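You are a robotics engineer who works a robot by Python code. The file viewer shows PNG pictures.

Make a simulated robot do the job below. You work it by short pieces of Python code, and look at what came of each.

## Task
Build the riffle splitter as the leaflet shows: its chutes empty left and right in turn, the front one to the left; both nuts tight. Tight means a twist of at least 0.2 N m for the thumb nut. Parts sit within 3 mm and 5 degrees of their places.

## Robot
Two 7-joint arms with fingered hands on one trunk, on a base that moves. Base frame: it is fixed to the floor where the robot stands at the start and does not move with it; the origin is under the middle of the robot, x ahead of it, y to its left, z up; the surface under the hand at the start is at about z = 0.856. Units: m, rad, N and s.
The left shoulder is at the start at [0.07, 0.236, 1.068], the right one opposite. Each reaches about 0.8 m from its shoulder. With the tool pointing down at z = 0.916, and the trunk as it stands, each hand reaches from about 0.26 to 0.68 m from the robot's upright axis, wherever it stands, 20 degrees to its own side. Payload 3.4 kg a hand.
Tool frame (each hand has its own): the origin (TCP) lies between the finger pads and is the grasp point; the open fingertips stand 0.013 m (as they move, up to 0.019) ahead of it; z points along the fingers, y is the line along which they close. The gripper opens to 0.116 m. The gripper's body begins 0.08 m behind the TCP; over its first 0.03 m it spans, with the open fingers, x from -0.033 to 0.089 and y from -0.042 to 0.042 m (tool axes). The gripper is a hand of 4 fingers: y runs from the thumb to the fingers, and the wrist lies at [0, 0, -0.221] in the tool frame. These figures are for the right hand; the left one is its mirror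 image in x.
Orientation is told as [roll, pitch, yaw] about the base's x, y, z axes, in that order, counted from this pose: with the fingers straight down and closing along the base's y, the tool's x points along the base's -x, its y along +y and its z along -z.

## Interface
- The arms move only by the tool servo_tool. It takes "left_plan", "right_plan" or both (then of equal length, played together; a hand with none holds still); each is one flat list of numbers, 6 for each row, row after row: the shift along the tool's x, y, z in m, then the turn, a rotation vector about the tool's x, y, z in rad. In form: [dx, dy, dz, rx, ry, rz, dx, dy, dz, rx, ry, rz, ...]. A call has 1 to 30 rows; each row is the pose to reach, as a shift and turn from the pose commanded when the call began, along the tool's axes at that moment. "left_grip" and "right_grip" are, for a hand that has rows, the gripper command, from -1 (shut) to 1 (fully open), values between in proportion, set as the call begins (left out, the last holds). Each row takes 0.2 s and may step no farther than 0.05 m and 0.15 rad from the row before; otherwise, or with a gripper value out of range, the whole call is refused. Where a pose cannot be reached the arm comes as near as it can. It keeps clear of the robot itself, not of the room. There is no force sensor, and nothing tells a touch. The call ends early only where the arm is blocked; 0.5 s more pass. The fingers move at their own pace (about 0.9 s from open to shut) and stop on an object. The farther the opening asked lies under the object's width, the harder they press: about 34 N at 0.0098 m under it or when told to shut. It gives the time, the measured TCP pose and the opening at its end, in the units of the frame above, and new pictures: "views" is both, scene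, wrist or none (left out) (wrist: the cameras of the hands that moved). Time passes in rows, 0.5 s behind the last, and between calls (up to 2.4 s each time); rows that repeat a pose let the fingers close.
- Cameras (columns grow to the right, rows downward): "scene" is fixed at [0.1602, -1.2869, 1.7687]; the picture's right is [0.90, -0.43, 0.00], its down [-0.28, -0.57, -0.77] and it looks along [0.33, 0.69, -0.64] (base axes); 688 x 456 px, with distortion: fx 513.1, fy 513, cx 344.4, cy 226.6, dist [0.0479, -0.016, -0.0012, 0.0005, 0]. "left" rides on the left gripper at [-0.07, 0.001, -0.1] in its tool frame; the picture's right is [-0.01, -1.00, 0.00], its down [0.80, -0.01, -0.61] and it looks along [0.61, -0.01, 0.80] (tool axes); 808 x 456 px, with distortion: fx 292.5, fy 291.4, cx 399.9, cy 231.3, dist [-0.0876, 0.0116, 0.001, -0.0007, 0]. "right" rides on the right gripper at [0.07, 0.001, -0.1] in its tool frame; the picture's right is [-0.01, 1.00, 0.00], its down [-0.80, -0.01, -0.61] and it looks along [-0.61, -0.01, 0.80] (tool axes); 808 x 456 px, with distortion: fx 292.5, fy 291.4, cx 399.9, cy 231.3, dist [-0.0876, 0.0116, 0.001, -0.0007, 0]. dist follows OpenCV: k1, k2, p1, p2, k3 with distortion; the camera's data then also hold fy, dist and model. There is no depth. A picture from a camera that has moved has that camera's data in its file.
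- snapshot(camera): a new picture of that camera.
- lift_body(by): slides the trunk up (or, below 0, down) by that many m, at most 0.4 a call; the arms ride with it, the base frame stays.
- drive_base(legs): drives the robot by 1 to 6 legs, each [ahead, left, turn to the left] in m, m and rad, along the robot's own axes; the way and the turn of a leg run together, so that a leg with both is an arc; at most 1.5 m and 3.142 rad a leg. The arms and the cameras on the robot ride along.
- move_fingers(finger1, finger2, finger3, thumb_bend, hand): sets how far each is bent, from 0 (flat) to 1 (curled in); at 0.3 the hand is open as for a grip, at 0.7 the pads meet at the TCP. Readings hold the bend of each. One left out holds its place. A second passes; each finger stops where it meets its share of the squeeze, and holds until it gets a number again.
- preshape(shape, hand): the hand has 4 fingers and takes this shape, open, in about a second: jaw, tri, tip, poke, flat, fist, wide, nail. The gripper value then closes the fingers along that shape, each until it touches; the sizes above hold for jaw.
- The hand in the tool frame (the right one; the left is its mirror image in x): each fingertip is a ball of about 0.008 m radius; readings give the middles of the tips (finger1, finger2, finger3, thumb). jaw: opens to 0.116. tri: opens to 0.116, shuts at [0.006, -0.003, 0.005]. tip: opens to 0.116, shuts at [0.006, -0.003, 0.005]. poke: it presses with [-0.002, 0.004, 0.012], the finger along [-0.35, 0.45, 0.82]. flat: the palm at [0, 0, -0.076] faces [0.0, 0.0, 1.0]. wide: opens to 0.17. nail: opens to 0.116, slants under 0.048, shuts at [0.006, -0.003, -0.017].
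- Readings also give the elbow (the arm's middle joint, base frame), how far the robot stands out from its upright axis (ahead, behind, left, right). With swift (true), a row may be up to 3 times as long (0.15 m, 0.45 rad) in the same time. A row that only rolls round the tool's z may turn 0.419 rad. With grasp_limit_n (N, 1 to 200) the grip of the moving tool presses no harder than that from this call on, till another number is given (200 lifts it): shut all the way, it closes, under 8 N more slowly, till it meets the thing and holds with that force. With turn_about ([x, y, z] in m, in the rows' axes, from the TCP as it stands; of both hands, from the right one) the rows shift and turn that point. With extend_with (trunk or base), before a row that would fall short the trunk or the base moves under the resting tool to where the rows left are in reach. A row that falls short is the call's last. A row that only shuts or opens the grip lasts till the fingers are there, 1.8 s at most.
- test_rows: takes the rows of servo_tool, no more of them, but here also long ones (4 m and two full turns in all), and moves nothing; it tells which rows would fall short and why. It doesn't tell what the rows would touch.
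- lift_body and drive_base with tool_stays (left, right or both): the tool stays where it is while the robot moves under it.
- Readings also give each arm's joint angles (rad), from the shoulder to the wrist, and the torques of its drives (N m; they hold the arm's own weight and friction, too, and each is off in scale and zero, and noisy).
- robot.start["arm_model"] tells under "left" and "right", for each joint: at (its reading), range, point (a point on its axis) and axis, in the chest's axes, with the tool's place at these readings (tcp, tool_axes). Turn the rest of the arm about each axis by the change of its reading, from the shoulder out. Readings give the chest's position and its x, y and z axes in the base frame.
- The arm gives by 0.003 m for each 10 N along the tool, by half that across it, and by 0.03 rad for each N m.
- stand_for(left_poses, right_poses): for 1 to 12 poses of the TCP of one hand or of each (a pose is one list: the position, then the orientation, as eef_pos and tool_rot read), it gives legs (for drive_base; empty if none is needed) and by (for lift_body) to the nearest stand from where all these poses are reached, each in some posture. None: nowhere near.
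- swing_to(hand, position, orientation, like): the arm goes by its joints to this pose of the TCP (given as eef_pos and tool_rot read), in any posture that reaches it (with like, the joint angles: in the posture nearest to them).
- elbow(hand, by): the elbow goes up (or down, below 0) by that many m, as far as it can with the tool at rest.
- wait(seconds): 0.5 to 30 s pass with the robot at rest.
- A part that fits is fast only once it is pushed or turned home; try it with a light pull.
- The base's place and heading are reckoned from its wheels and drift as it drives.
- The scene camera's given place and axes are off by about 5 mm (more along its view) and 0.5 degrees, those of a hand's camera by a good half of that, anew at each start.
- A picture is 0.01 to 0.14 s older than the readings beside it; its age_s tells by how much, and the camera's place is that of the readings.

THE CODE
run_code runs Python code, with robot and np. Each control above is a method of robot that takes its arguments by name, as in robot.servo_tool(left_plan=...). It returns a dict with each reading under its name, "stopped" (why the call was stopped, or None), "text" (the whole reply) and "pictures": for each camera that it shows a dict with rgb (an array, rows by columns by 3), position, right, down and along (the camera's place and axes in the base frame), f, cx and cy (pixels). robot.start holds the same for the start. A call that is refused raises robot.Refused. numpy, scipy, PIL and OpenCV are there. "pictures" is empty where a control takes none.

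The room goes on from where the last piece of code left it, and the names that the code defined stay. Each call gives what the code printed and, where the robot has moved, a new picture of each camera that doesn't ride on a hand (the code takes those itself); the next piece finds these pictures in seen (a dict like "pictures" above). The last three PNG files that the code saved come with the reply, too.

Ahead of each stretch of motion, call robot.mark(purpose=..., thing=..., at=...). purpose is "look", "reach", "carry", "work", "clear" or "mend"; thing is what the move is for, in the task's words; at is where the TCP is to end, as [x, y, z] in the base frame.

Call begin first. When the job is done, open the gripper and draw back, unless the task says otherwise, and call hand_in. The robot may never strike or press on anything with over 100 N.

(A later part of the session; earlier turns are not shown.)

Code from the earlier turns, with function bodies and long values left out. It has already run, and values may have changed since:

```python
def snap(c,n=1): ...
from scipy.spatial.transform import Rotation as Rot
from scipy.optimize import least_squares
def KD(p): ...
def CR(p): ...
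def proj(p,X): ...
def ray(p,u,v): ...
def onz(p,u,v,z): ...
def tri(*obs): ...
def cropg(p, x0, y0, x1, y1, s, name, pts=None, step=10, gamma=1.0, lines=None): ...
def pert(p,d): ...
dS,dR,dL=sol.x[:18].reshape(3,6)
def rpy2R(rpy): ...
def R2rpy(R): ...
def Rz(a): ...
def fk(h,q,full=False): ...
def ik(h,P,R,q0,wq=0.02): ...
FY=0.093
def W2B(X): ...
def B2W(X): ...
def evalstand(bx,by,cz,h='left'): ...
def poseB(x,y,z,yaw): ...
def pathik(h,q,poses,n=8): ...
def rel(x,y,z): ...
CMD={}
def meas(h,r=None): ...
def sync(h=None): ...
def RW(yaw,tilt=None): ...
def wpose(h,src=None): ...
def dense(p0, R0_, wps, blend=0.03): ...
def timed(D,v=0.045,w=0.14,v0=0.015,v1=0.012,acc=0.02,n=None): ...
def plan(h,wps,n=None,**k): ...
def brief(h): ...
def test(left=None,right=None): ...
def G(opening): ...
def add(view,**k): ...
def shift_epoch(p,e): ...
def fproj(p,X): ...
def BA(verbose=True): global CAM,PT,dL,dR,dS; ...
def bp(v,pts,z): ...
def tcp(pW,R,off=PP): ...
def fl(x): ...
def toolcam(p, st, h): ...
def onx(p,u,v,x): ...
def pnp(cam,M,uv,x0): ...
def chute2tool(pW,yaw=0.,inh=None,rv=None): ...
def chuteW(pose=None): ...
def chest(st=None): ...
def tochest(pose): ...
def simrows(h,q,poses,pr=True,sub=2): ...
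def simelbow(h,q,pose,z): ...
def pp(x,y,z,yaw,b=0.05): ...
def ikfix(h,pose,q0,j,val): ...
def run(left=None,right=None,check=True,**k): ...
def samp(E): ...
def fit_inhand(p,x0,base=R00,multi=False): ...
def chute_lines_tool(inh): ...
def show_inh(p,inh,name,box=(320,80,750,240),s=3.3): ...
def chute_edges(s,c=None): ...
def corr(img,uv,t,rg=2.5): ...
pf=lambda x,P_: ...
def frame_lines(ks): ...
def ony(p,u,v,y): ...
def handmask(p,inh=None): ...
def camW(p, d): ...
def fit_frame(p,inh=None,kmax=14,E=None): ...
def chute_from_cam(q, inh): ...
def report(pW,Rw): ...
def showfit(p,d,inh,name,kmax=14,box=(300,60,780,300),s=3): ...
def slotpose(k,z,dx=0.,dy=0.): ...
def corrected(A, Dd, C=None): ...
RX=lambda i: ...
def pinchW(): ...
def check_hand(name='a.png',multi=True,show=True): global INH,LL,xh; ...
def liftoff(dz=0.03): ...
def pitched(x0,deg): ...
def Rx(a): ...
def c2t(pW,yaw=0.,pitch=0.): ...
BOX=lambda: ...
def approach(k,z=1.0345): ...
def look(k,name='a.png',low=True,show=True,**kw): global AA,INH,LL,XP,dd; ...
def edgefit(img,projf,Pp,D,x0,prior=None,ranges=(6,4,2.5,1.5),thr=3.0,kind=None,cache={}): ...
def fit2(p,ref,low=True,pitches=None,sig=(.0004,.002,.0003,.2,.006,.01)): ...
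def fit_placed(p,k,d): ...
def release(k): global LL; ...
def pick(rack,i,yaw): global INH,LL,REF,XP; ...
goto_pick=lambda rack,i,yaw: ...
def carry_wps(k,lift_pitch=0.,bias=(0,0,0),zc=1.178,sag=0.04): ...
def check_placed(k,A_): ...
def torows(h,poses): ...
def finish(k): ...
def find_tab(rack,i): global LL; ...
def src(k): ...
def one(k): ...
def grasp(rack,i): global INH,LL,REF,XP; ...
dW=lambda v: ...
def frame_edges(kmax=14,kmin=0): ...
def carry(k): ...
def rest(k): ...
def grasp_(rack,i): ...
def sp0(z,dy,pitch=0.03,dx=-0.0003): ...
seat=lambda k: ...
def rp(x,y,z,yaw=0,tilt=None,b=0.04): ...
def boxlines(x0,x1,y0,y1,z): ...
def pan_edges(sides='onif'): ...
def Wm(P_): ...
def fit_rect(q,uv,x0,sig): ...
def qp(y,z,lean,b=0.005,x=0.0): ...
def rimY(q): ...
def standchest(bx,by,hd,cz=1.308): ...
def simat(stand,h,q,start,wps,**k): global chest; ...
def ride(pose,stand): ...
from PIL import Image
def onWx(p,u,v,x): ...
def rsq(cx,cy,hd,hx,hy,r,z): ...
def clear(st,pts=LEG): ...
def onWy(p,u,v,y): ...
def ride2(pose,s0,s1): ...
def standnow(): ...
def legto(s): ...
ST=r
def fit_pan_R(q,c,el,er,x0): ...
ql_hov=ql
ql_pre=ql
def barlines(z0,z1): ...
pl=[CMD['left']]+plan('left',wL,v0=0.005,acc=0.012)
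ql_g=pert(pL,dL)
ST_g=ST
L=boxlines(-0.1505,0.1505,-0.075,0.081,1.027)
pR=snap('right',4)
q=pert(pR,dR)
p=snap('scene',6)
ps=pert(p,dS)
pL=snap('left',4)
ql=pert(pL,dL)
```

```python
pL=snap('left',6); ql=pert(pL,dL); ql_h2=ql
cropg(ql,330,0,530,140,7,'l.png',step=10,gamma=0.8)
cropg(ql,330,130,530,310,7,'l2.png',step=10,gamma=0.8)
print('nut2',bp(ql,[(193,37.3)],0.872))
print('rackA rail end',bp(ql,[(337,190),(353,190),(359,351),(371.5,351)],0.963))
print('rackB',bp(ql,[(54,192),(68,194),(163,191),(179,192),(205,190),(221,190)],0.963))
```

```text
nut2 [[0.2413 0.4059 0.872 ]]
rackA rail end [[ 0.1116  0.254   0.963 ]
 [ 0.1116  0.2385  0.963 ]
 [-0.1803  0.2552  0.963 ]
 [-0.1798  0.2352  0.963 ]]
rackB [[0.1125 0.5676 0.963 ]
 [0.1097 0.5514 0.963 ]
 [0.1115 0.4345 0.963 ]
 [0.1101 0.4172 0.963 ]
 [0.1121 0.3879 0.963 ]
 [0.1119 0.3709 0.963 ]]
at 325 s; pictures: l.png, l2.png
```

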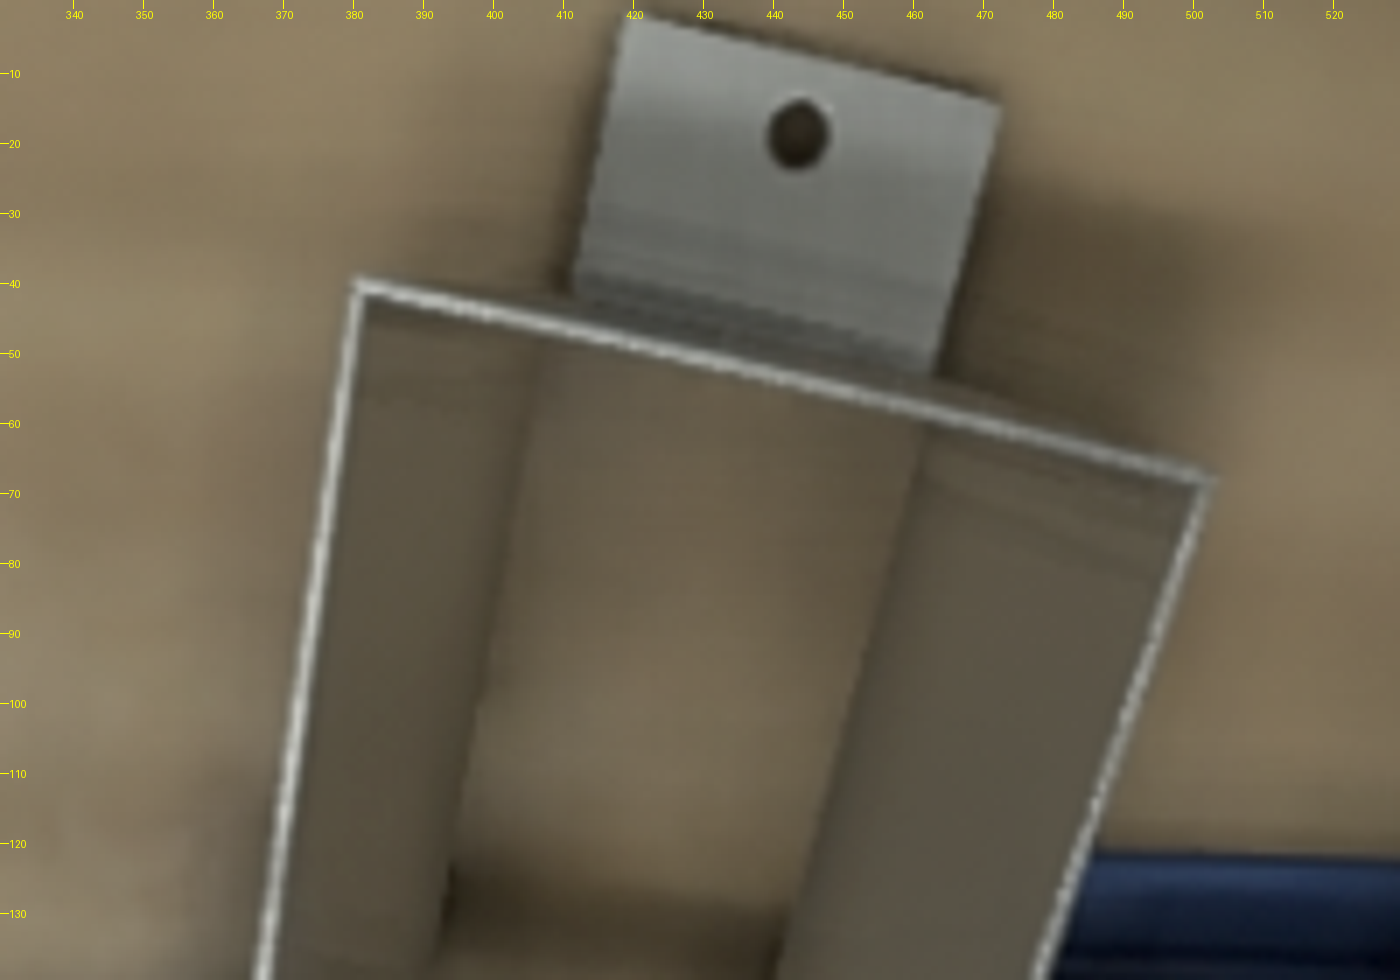

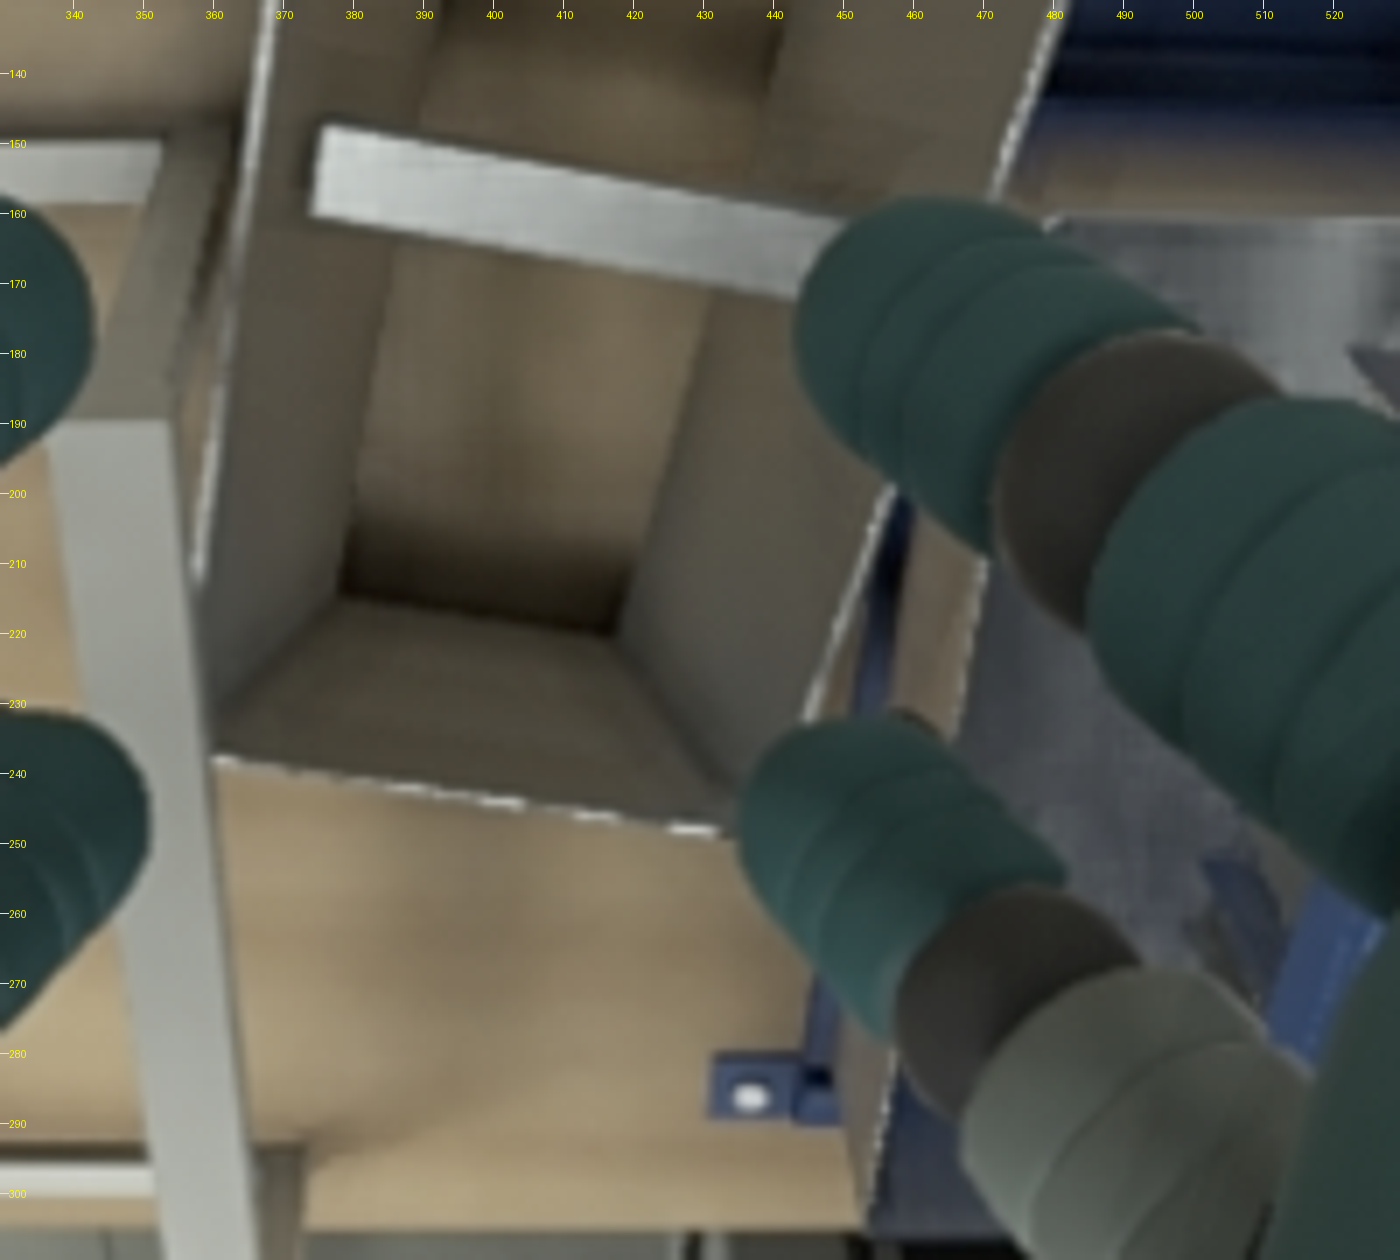

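```python
# hopper frame: x long axis, y across, z up from its foot
def hmodel(g):
    Lo,Wt,H,Li,Wb,bl,bw,bz,eL,eW,hx=g
    return dict(T=lambda sx,sy:[sx*Lo,sy*Wt,H],B=lambda sx,sy:[sx*Li,sy*Wb,0],R=lambda sx,sy:[sx*bw,sy*bl,bz],E=lambda sx,sy:[sx*eL,sy*eW,0.003],O=lambda sx,sy:[sx*hx,0,0.003])
# first pose: hopper x = W +y (left in picture), hopper y = W -x
obs1h=[('T',1,-1,171.8,59.2),('T',-1,-1,586.3,62.2),('B',1,-1,235.5,88.7),('B',1,1,255.5,161.2),('B',-1,1,514,163.7),('R',1,-1,366.8,71.5),('R',-1,-1,393,71.5),('R',1,1,372.6,205.8),('R',-1,1,392.8,205.8),('E',-1,-1,580.5,97.5),('E',-1,1,559,164.5)]
obs1p=[('T',1,-1,29.8,103),('T',-1,-1,744.8,105.7),('B',1,-1,177.5,127.5),('R',1,-1,365,114),('R',-1,-1,409.3,114),('R',1,1,376.4,294.7),('R',-1,1,405.4,294.7)]
obs1g=[('T',1,-1,32.5,90),('T',-1,-1,745.5,94),('T',-1,1,602.5,320),('B',1,-1,179,120),('R',1,-1,367.3,102.5),('R',-1,-1,411.5,102.7),('R',1,1,378,287.3),('R',-1,1,407,287.3)]
obs2=[('T',1,1,379.7,38.8),('T',1,-1,503.6,67.7),('B',-1,1,378,214.5),('B',-1,-1,417,220.3),('R',1,1,375.7,147.2),('R',-1,1,373.7,160.1),('E',1,1,418.3,1),('E',1,-1,472.5,14.5),('O',1,0,443.3,18.8)]
lines2=[(('T',-1,1),('T',-1,-1),[(362,238.8),(430,248.9)]),(('T',1,1),('T',-1,1),[(365.9,139),(357,210)]),(('T',1,-1),('T',-1,-1),[(478.9,139),(445,232)]),(('R',1,1),('R',1,-1),[(447,160.5)]),(('R',-1,1),('R',-1,-1),[(442,172)])]
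lines1h=[(('T',1,1),('T',-1,1),[(292,228.3),(490,229.7)]),(('T',1,1),('T',1,-1),[(223.3,202)]),(('T',-1,1),('T',-1,-1),[(544,196)])]
lines1p=[(('T',1,1),('T',-1,1),[(390,330.4)])]
def hres(cam,pose,M,obs,lines):
    R=Rot.from_rotvec(pose[3:]); P=lambda k:R.apply(M[k[0]](k[1],k[2]))+pose[:3]
    r=[]
    for o in obs: r+=list(fproj(cam,Wm(np.array([P(o)])))[0]-o[3:])
    for a,b,pts in lines:
        E=fproj(cam,Wm(np.linspace(P(a),P(b),30)))
        for u in pts:
            i=np.argmin(np.linalg.norm((E[1:]+E[:-1])/2-u,axis=1)); d=E[i+1]-E[i]; n=np.array([-d[1],d[0]])/np.linalg.norm(d); r.append(n@(np.array(u)-E[i]))
    return np.array(r)
g0=np.array([.114,.059,.058,.1115,.03,.046,.0075,.045,.1505,.028,.1405])
def f(x):
    g=x[:11]; M=hmodel(g); p1=np.r_[x[11:13],0.855,0,0,x[13]]; p2=np.r_[x[14:16],0.855,0,0,x[16]]
    dc=x[17:].reshape(4,6); r=[]
    for cam,d,pose,o,l in[(ql_hov,dc[0],p1,obs1h,lines1h),(ql_pre,dc[1],p1,obs1p,lines1p),(ql_g,dc[2],p1,obs1g,[]),(ql_h2,dc[3],p2,obs2,lines2)]:
        r+=list(hres(pert(cam,d),pose,M,o,l)/0.5)+list(d/np.array([.001]*3+[.003]*3))
    return np.r_[r,(g-g0)/0.02]
x0=np.r_[g0,0.2575,0.2042,np.pi/2-0.045,0.115,0.18,-0.2,np.zeros(24)]
s=least_squares(f,x0,x_scale=0.001); GH=s.x[:11]
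J=s.jac; sd=np.sqrt(np.diag(np.linalg.inv(J.T@J)))
print(dict(zip('Lo Wt H Li Wb bl bw bz eL eW hx'.split(),zip(GH.round(4),sd[:11].round(4)))))
print(s.x[11:17].round(4),np.abs(s.fun).max(),np.sqrt((s.fun**2).mean())); print((s.x[17:].reshape(4,6)*1000).round(1))
HP=s.x[14:17]; M=hmodel(GH)
print([ (Rz(HP[2])@np.array(M['T'](a,b))+[HP[0],HP[1],0.855]).round(4) for a in(1,-1) for b in(1,-1)])
print([ (Rz(HP[2])@np.array(M['E'](a,b))+[HP[0],HP[1],0.855]).round(4) for a in(1,-1) for b in(1,-1)])
print('hole',bp(ql,[(438.7,18.8),(448,18.8),(443.5,13.7),(443,23.9)],0.858))
```

```text
{'Lo': (np.float64(0.1132), np.float64(0.0004)), 'Wt': (np.float64(0.0577), np.float64(0.0002)), 'H': (np.float64(0.0587), np.float64(0.0004)), 'Li': (np.float64(0.1118), np.float64(0.0003)), 'Wb': (np.float64(0.0298), np.float64(0.0002)), 'bl': (np.float64(0.0463), np.float64(0.0002)), 'bw': (np.float64(0.0076), np.float64(0.0001)), 'bz': (np.float64(0.0447), np.float64(0.0004)), 'eL': (np.float64(0.1504), np.float64(0.0004)), 'eW': (np.float64(0.028), np.float64(0.0002)), 'hx': (np.float64(0.1405), np.float64(0.0006))}
[ 0.2565  0.2048  1.525   0.1147  0.1755 -0.1794] 1.1667640256625305 0.4091016430895105
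[[-0.4  1.   0.3 -0.7  1.5  0.1]
 [ 0.6 -0.5 -0.5 -1.8  0.4  0.7]
 [-0.2 -0.  -0.5 -2.5  0.7  1.3]
 [-0.  -0.3  0.3  0.1 -0.2 -0.1]]
[array([0.2365, 0.212 , 0.9137]), array([0.2159, 0.0985, 0.9137]), array([0.0136, 0.2525, 0.9137]), array([-0.007 ,  0.1389,  0.9137])]
[array([0.2677, 0.1761, 0.858 ]), array([0.2577, 0.1211, 0.858 ]), array([-0.0283,  0.2298,  0.858 ]), array([-0.0382,  0.1748,  0.858 ])]
hole [[0.2529 0.1551 0.858 ]
 [0.2531 0.1457 0.858 ]
 [0.2575 0.1506 0.858 ]
 [0.2484 0.1504 0.858 ]]
at 325 s; pictures: none, as the robot has not moved
```

```python
print('pan1 corner',bp(ql,[(479,161)],0.912),bp(ql,[(470,210),(457,280)],0.912))
robot.mark(purpose='mend',thing='hopper',at=list(map(float,W2B([HP[0],HP[1],0.895]))))
r=robot.preshape(shape='jaw',hand='left'); ST=r
yw=np.pi/2+HP[2]
r=run(left=plan('left',[rp(0.135,0.178,1.02,yw-0.2,b=0.04),rp(HP[0]-0.001,HP[1],0.945,yw)]),left_grip=G(0.034))
pL=snap('left',5); ql=pert(pL,dL); ql_h3=ql
M=hmodel(GH); HW=lambda v:W2B(Rz(HP[2])@np.array(v)+[HP[0],HP[1],0.855])
cropg(ql,0,0,808,456,2,'l.png',step=50,gamma=0.8,pts=np.array([HW(M[k](a,b)) for k in 'TBR' for a in(1,-1) for b in(1,-1)]))
```

```text
pan1 corner [[0.1211 0.1061 0.912 ]] [[ 0.0564  0.1063  0.912 ]
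 [-0.0683  0.1061  0.912 ]]
t=328.9 left W [0.1141 0.1749 0.9416] [ 0.001 -0.003  1.388] err [ 0.4 -0.6 -3.4] open 0.0338 q [1.621, 0.913, -2.073, 1.834, -1.672, 1.119, 0.864] stopped None
at 329 s; pictures: scene, l.png
```

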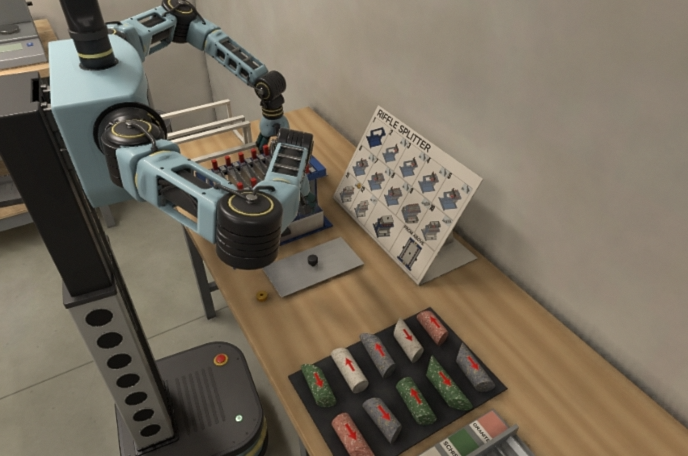

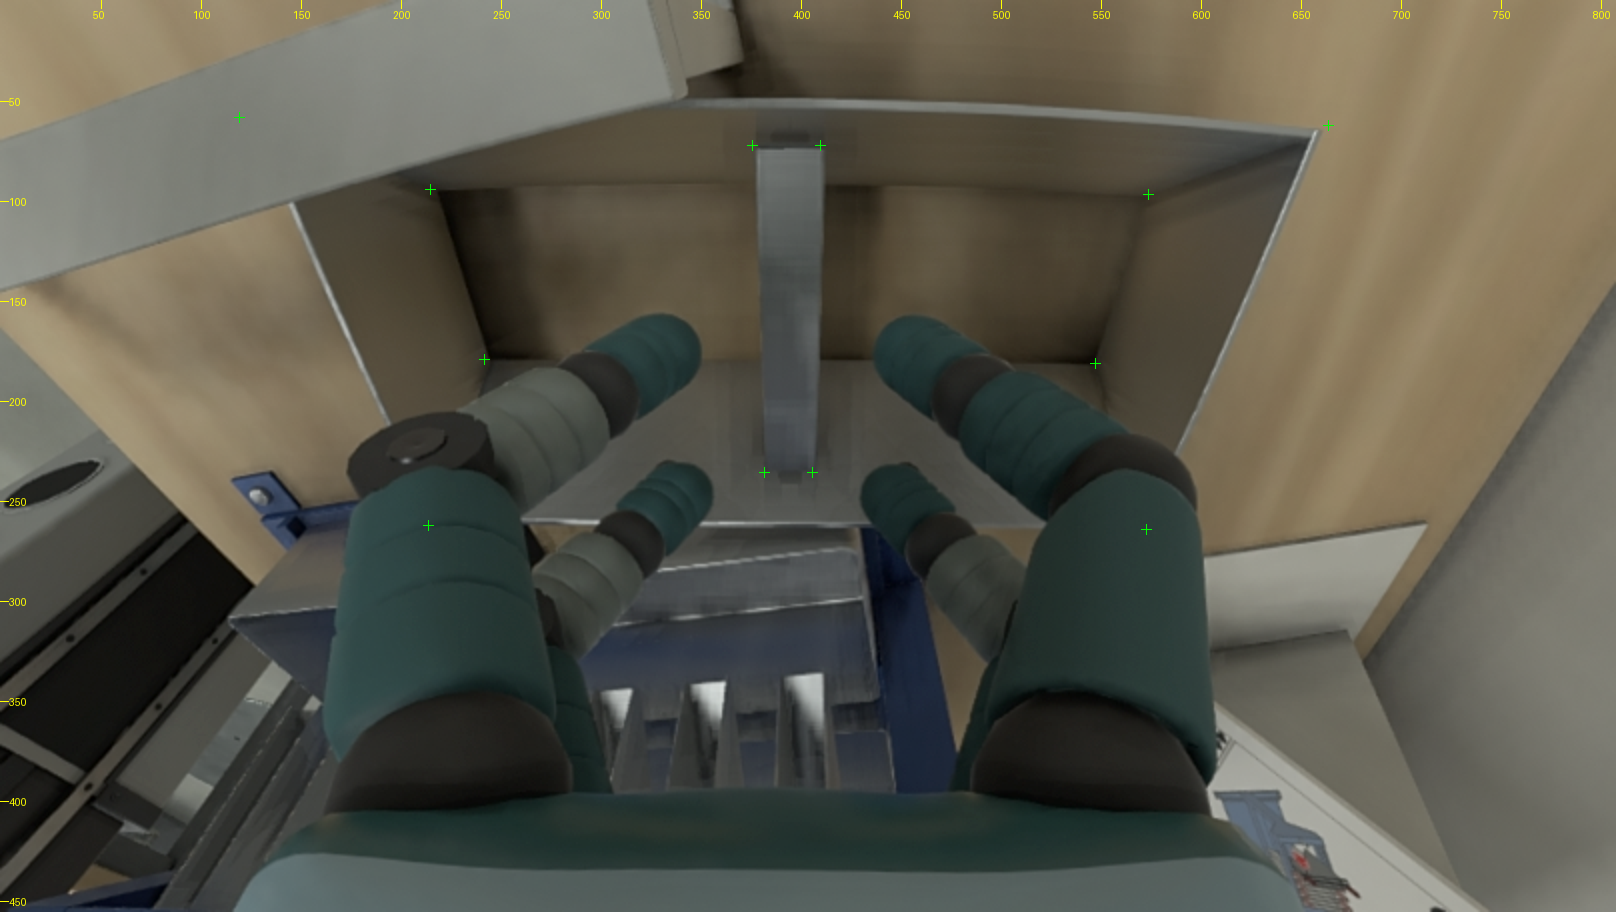

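```python
def subedge(p,a,b,n=8,hw=4,pol=0):
    # gradient-peak edge points across the segment a-b (pixels)
    from scipy.ndimage import map_coordinates,gaussian_filter
    g=gaussian_filter(p['avg'].mean(2) if 'avg' in p else p['rgb'].mean(2),0.6)
    a=np.array(a,float);b=np.array(b,float);d=(b-a)/np.linalg.norm(b-a);nn=np.array([-d[1],d[0]]);out=[]
    for t in np.linspace(0,1,n):
        s=np.linspace(-hw,hw,8*hw+1);P=a+(b-a)*t+s[:,None]*nn
        v=np.gradient(map_coordinates(g,[P[:,1],P[:,0]],order=3));v=np.abs(v) if pol==0 else pol*v
        out.append(P[np.argmax(v)])
    return np.array(out)
im=Image.new('RGB',(1500,1000))
for (x0,y0,X,Y) in [(635,50,0,0),(370,55,500,0),(200,75,1000,0),(370,220,0,500),(225,160,500,500),(130,85,1000,500)]:
    cropg(ql,x0,y0,x0+50,y0+50,10,'/tmp/t1.png'); im.paste(Image.open('/tmp/t1.png'),(X,Y))
im.save('l3.png')
```

```text
at 329 s; pictures: t1.png, l3.png
```

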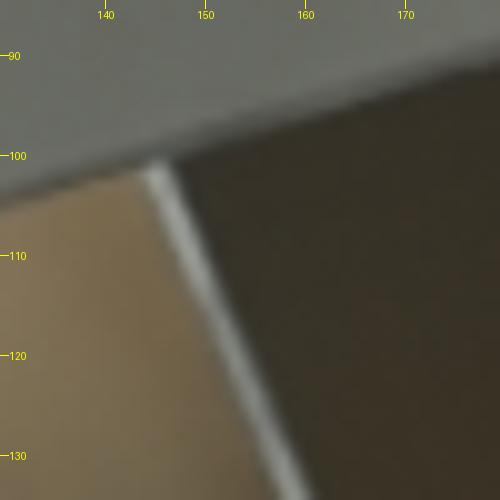

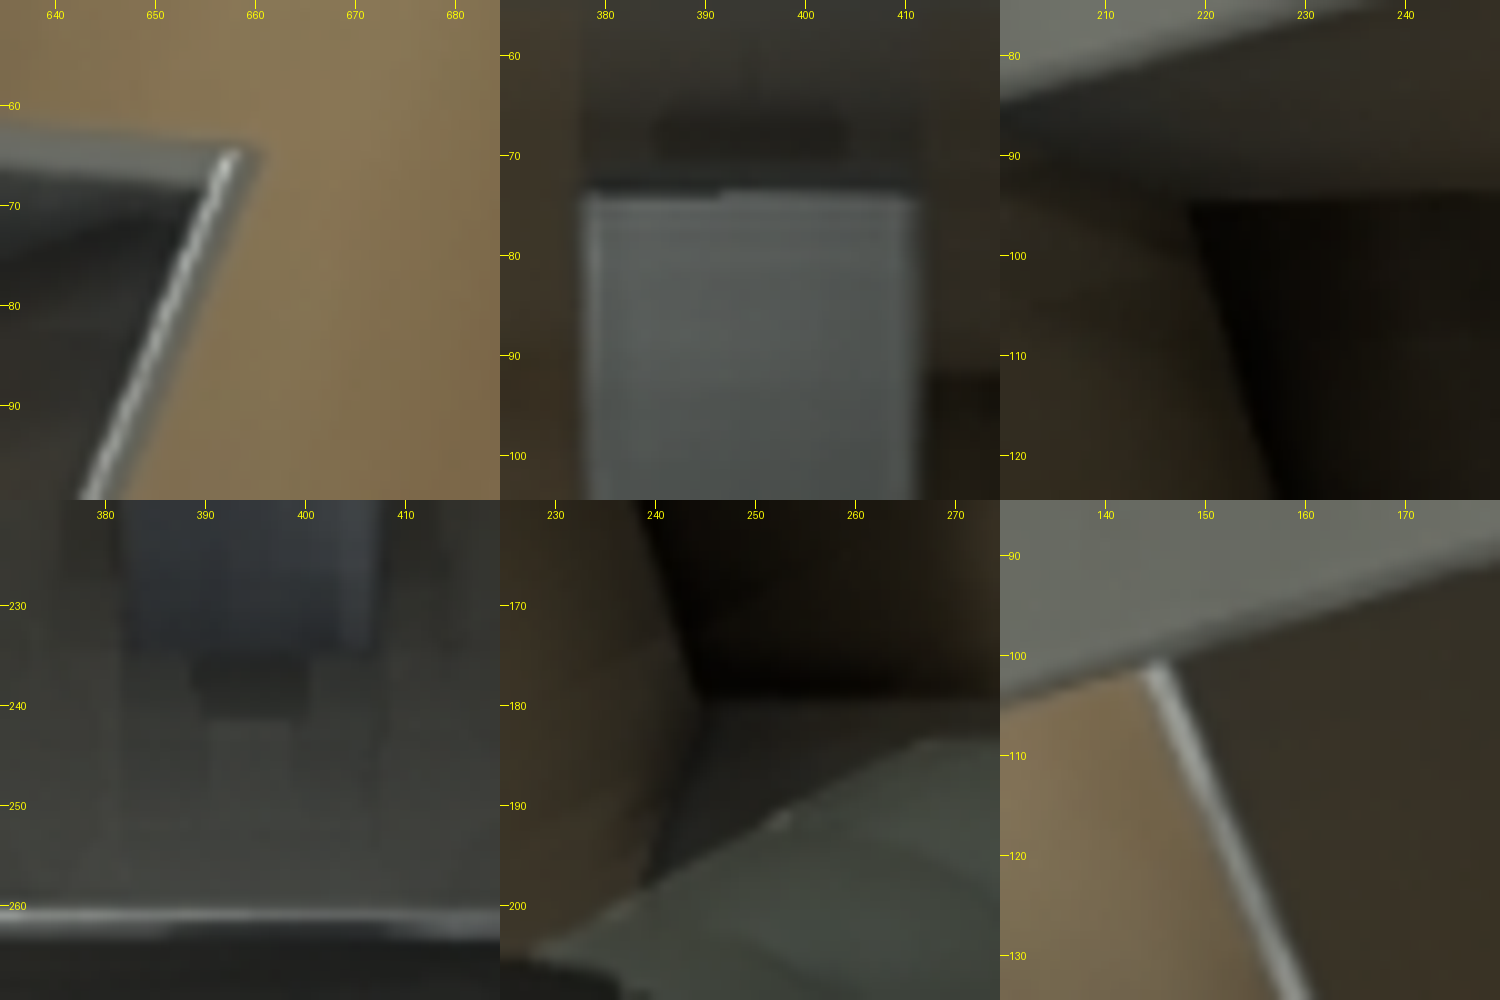

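```python
def fit_hop(cam,obs,lines,x0,sig=(.02,.02,.02,.05,.05,.1)):
    M=hmodel(GH); f=lambda x:np.r_[hres(cam,x,M,obs,lines)/0.5,(x-x0)/np.array(sig)]
    s=least_squares(f,x0,x_scale=0.001); return s.x,(s.fun[:-6]*0.5).round(1)
obs=[('T',1,1,661.6,64),('R',-1,1,377.5,73.8),('R',1,1,411.3,73.8),('B',-1,1,218,94.6),('B',-1,-1,244.3,180),('R',-1,-1,381.8,235),('R',1,-1,407,235)]
lines=[(('T',-1,1),('T',-1,-1),[(143.5,102),(157,134)]),(('T',1,-1),('T',-1,-1),[(375,263.2),(415,263.2)]),(('T',1,1),('T',1,-1),[(647,99)])]
x,res=fit_hop(ql,obs,lines,np.array([HP[0],HP[1],0.855,0,0,HP[2]]),(.02,.02,.02,.004,.004,.1)); print(x.round(4),res)
r_=robot.snapshot(camera='left'); print([k for k in r_.keys()]); print(B2W(ql['position']), B2W(meas('left')[0]+meas('left')[1]@np.array([-0.07,0.001,-0.1])), B2W(pL['position']))
```

```text
[ 0.1153  0.1744  0.8532 -0.001  -0.0015 -0.18  ] [-0.1 -0.   0.1 -0.1 -0.2  0.1 -0.2  0.4 -0.2 -0.8  0.9 -0.1 -0.3  0.1 -0.1  0.2  0.1  0.4 -0. ]
['stopped', 'text', 'taken', 'pictures']
[0.1295 0.2401 1.0435] [0.1259 0.2436 1.0418] [0.1267 0.2396 1.0412]
at 329 s; pictures: none, as the robot has not moved
```

```python
HP=np.array([0.1153,0.1744,-0.18]); yw=np.pi/2+HP[2]+0.002
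r=run(left=plan('left',[rp(HP[0]-0.0005,HP[1]+0.0005,0.895,yw)],v=0.02,v0=0.012,v1=0.008))
pL=snap('left',3); ql=pert(pL,dL)
HW=lambda v:W2B(Rz(HP[2])@np.array(v)+[HP[0],HP[1],0.8532])
cropg(ql,0,0,808,456,2,'l.png',step=50,gamma=0.8,pts=np.array([HW(M[k](a,b)) for k in 'TBR' for a in(1,-1) for b in(1,-1)]))
```

```text
t=330.0 left W [0.115  0.1746 0.8944] [ 0.003 -0.003  1.388] err [ 0.2 -0.3 -0.6] open 0.0338 q [1.534, 0.845, -2.121, 1.737, -1.709, 1.009, 0.862] stopped None
at 330 s; pictures: scene, l.png
```

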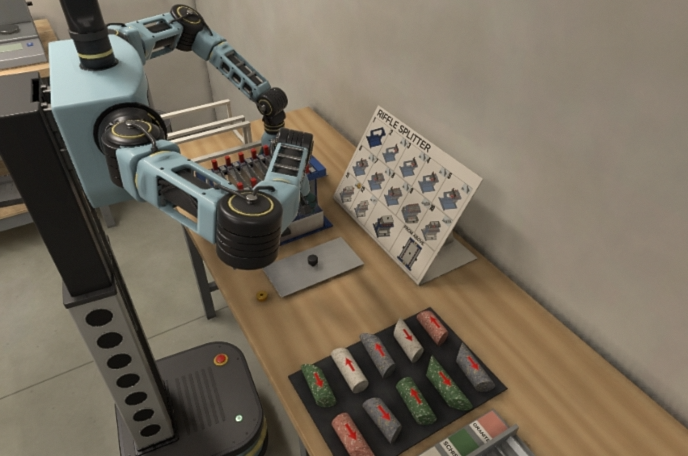

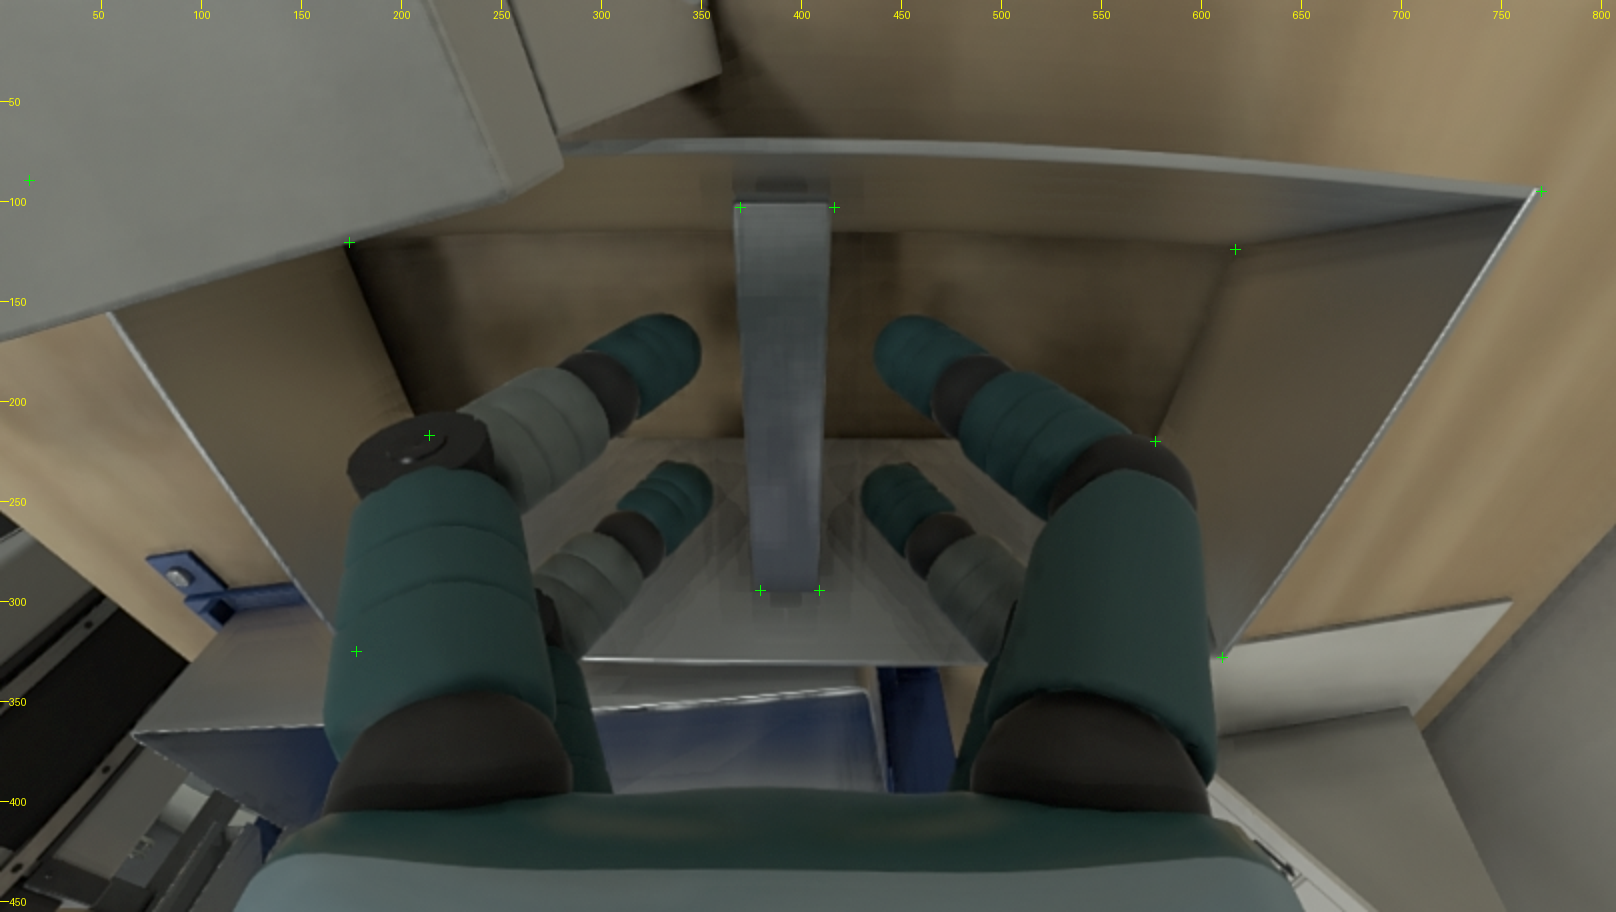

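```python
r=run(left=[CMD['left']],left_grip=-1)
print(ST['left_fingertips'],ST['left_bend'])
pL=snap('left',3); ql=pert(pL,dL); ql_g2=ql; ST_g2=ST
cropg(ql,0,0,808,456,2,'l.png',step=50,gamma=0.8)
cropg(ql,310,140,480,310,7,'l2.png',step=10,gamma=0.7)
```

```text
t=333.0 left W [0.115  0.1745 0.8949] [ 0.001 -0.003  1.388] err [ 0.2 -0.4 -0.1] open 0.0056 q [1.534, 0.846, -2.121, 1.74, -1.712, 1.009, 0.866] stopped None
[[-0.0192, 0.0049, 0.0024], [0.0199, 0.0054, 0.0027], [0.019, -0.0049, 0.0028], [-0.0183, -0.0056, 0.0021]] [0.72, 0.71, 0.72, 0.69]
at 333 s; pictures: scene, l.png, l2.png
```

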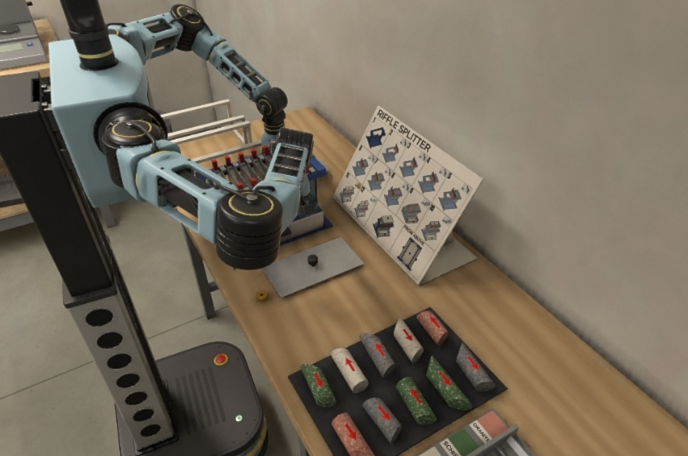

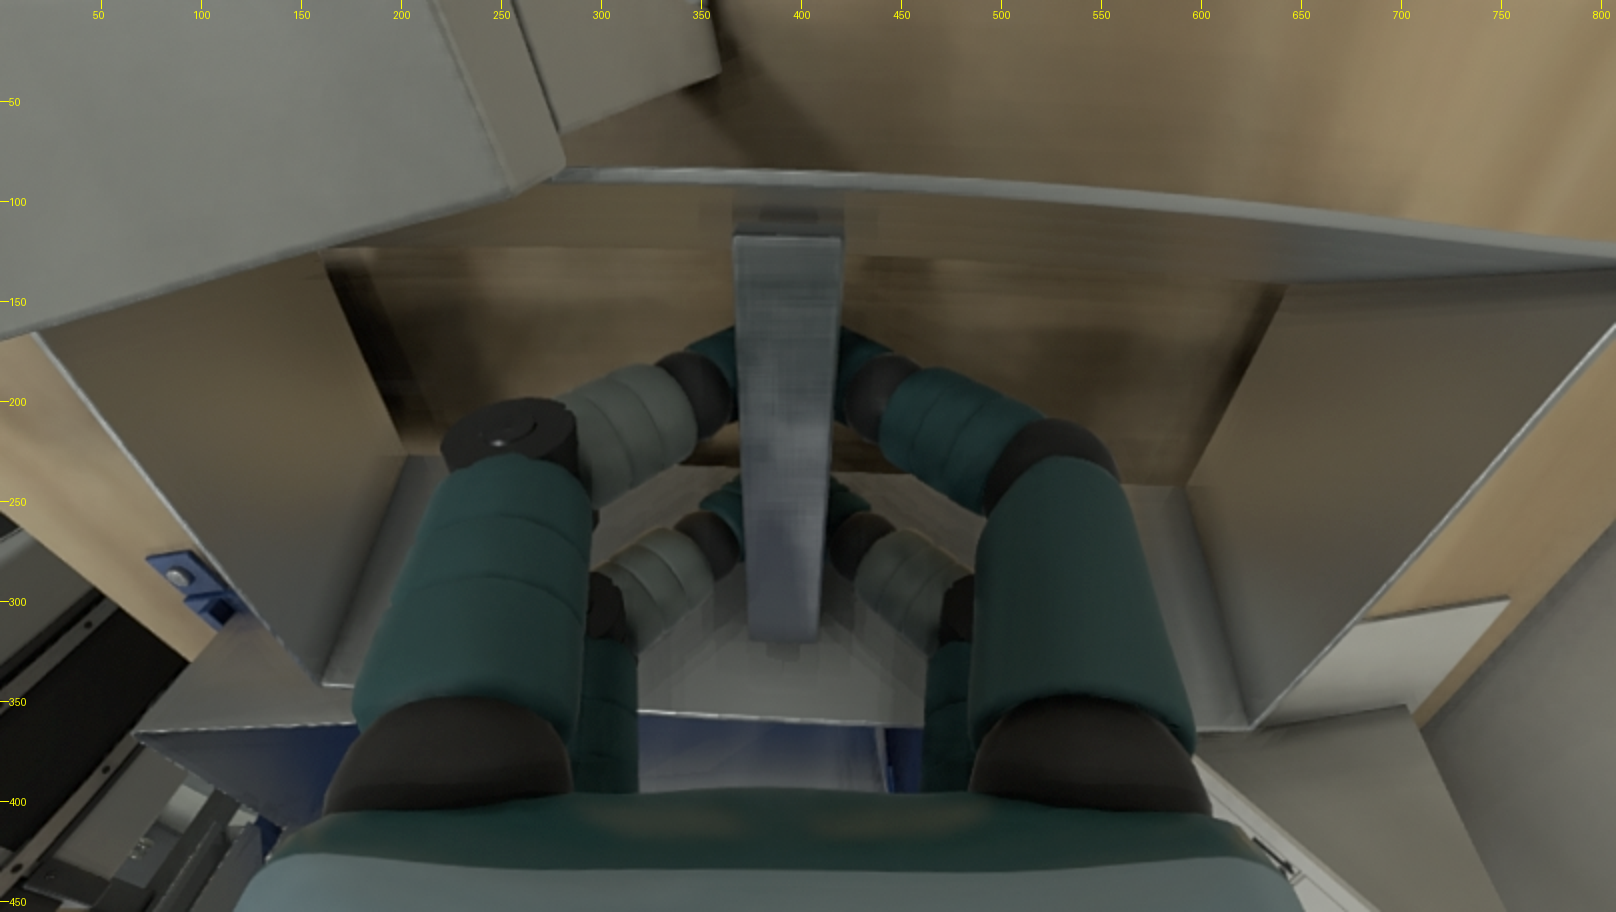

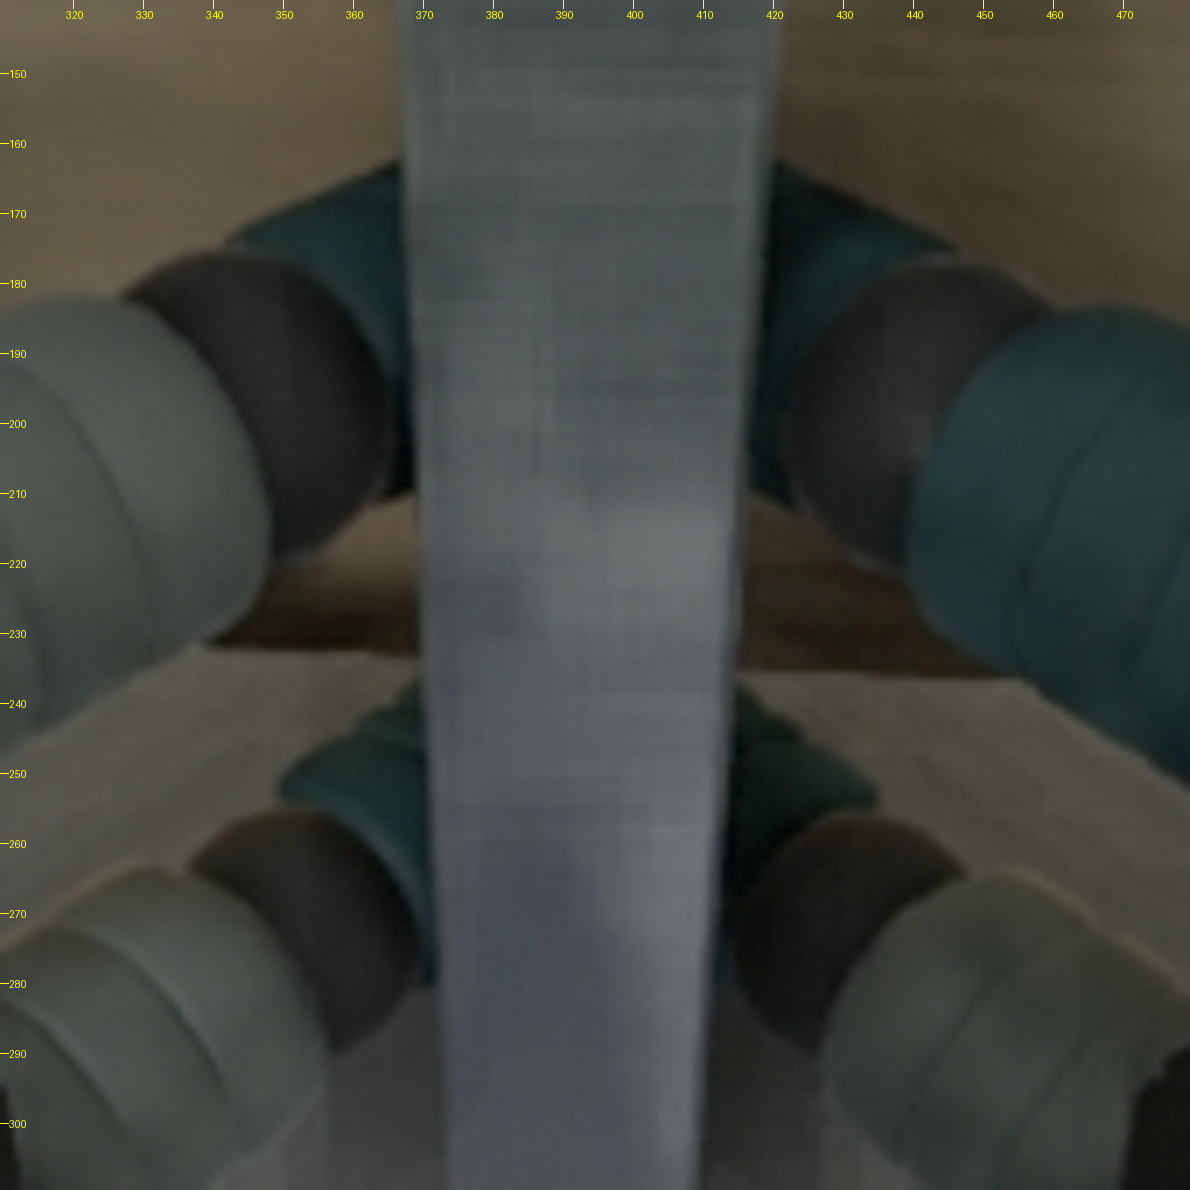

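```python
def hop_obs(p,guess):
    # refine edges round a predicted pose
    M=hmodel(GH); R=Rot.from_rotvec(guess[3:]); P=lambda k:R.apply(M[k[0]](k[1],k[2]))+guess[:3]
    return M,P
obs=[('T',-1,-1,160.5,343.5),('T',1,-1,625.5,365.5),('R',-1,1,366.5,118),('R',1,1,422,119.3),('R',-1,-1,374.3,320),('R',1,-1,408,321.3),('B',-1,-1,203,227.3),('B',1,-1,592.5,243.5),('B',1,1,643,142)]
lines=[(('T',-1,1),('T',-1,-1),[(16,167),(110,284)]),(('T',1,-1),('T',-1,-1),[(400,360.5)]),(('T',1,1),('T',1,-1),[(807,167),(700,287)]),(('T',1,1),('T',-1,1),[(400,84.5),(700,108.5)])]
x,res=fit_hop(ql,obs,lines,np.array([HP[0],HP[1],0.865,0,0,HP[2]])); print(x.round(4),res)
def hoplines(x):
    M=hmodel(GH); R=Rot.from_rotvec(x[3:]); P=lambda k,a,b:W2B(R.apply(M[k](a,b))+x[:3]); c=[(1,1),(1,-1),(-1,-1),(-1,1)]
    return [(P(k,*c[i]),P(k,*c[(i+1)%4])) for k in 'TBR' for i in range(4)]
cropg(ql,0,0,808,456,2,'l.png',step=50,gamma=0.8,lines=hoplines(x))
```

```text
[ 0.1164  0.1741  0.8697  0.0032 -0.033  -0.198 ] [-0.9 -0.1 -0.  -0.6  0.1 -0.4 -0.6  0.1  1.1  0.1 -0.3  0.2  0.6 -0.7  0.1 -1.   0.8  0.4  0.5 -0.7  1.  -0.2 -0.1  0.5  0.2]
at 333 s; pictures: l.png
```

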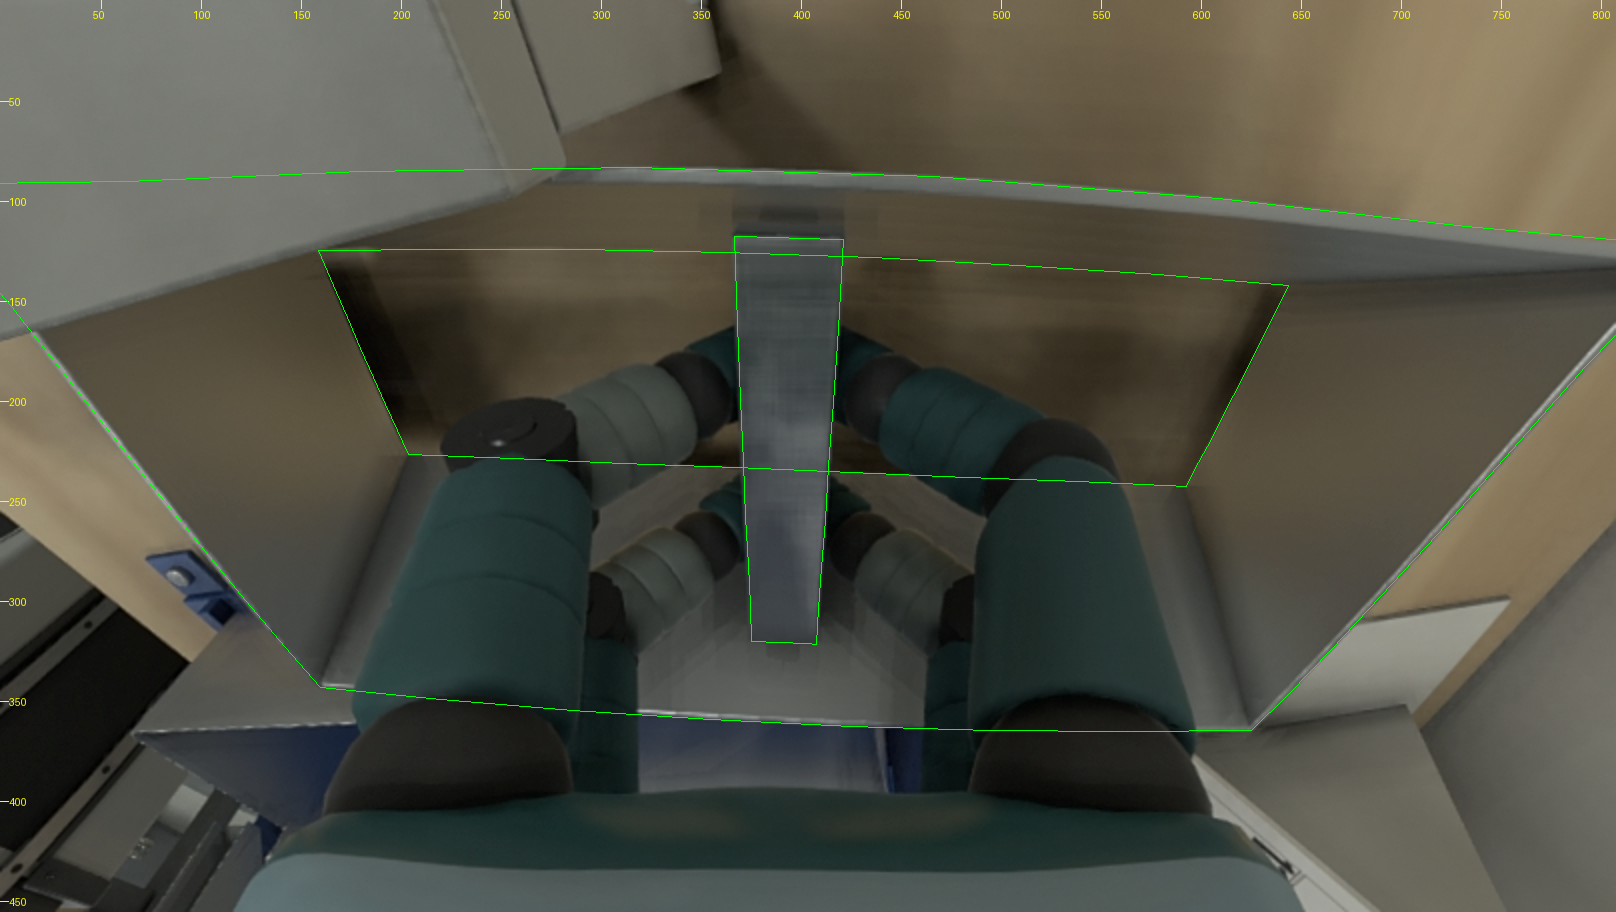

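```python
def inhand(x,h='left'):
    P,R=meas(h); Rh=Rz(FY)@Rot.from_rotvec(x[3:]).as_matrix(); return R.T@(W2B(x[:3])-P),R.T@Rh
HI=inhand(x); print(HI[0].round(4))
M=hmodel(GH); c4=[(1,1),(1,-1),(-1,-1),(-1,1)]
HPTS=np.vstack([np.linspace(M[k](*c4[i]),M[k](*c4[(i+1)%4]),25) for k in 'TBE' for i in range(4)]+[np.linspace(M['T'](*c),M['B'](*c),8) for c in c4])
BOX={'post':([0.096,0.236,0.85],[0.113,0.256,0.963]),'rail':([-0.18,0.236,0.948],[0.113,0.256,0.963]),'handle':([-0.016,0.10,0.89],[0.016,0.131,0.906]),'pan':([-0.126,0,0.85],[0.126,0.107,0.913]),'frame':([-0.152,-0.078,0.99],[0.152,0.083,1.028]),'tabs+':([-0.125,0.06,1.0],[0.125,0.075,1.054]),'tabs-':([-0.125,-0.068,1.0],[0.125,-0.055,1.054]),'stud':([0.136,-0.002,1.0],[0.145,0.008,1.051])}
def hclear(pose):
    X=np.array([B2W(v) for v in (pose[0]+(pose[1]@(HI[0][:,None]+HI[1]@HPTS.T)).T)])
    return {k:round(float(np.linalg.norm(np.maximum(0,np.maximum(np.array(a)-X,X-np.array(b))),axis=1).min()),3) for k,(a,b) in BOX.items()}
wL=[rp(0.130,0.166,0.898,yw+0.04,b=0.01),rp(0.155,0.163,0.912,np.pi/2+0.0,b=0.015),rp(0.157,0.163,0.96,np.pi/2+0.02)]
pl=plan('left',wL,v=0.014,v0=0.004,v1=0.008,acc=0.005,w=0.06); print(len(pl))
print(hclear(CMD['left']))
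for pose in pl: print(B2W(pose[0]).round(3),hclear(pose))
```

```text
[ 0.0002 -0.0015  0.0252]
8
{'post': 0.0, 'rail': 0.02, 'handle': 0.016, 'pan': 0.018, 'frame': 0.065, 'tabs+': 0.08, 'tabs-': 0.18, 'stud': 0.122}
[0.12  0.172 0.896] {'post': 0.003, 'rail': 0.019, 'handle': 0.012, 'pan': 0.018, 'frame': 0.064, 'tabs+': 0.079, 'tabs-': 0.178, 'stud': 0.12}
[0.129 0.167 0.898] {'post': 0.006, 'rail': 0.018, 'handle': 0.006, 'pan': 0.019, 'frame': 0.061, 'tabs+': 0.076, 'tabs-': 0.176, 'stud': 0.118}
[0.14  0.165 0.904] {'post': 0.01, 'rail': 0.015, 'handle': 0.009, 'pan': 0.019, 'frame': 0.057, 'tabs+': 0.071, 'tabs-': 0.174, 'stud': 0.116}
[0.15  0.164 0.912] {'post': 0.013, 'rail': 0.012, 'handle': 0.011, 'pan': 0.015, 'frame': 0.05, 'tabs+': 0.064, 'tabs-': 0.171, 'stud': 0.112}
[0.155 0.163 0.924] {'post': 0.015, 'rail': 0.014, 'handle': 0.006, 'pan': 0.017, 'frame': 0.04, 'tabs+': 0.053, 'tabs-': 0.166, 'stud': 0.106}
[0.156 0.163 0.937] {'post': 0.016, 'rail': 0.016, 'handle': 0.006, 'pan': 0.022, 'frame': 0.03, 'tabs+': 0.043, 'tabs-': 0.163, 'stud': 0.102}
[0.157 0.163 0.95 ] {'post': 0.025, 'rail': 0.021, 'handle': 0.017, 'pan': 0.027, 'frame': 0.023, 'tabs+': 0.035, 'tabs-': 0.161, 'stud': 0.098}
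[0.157 0.163 0.96 ] {'post': 0.033, 'rail': 0.026, 'handle': 0.027, 'pan': 0.031, 'frame': 0.021, 'tabs+': 0.031, 'tabs-': 0.16, 'stud': 0.097}
at 333 s; pictures: none, as the robot has not moved
```

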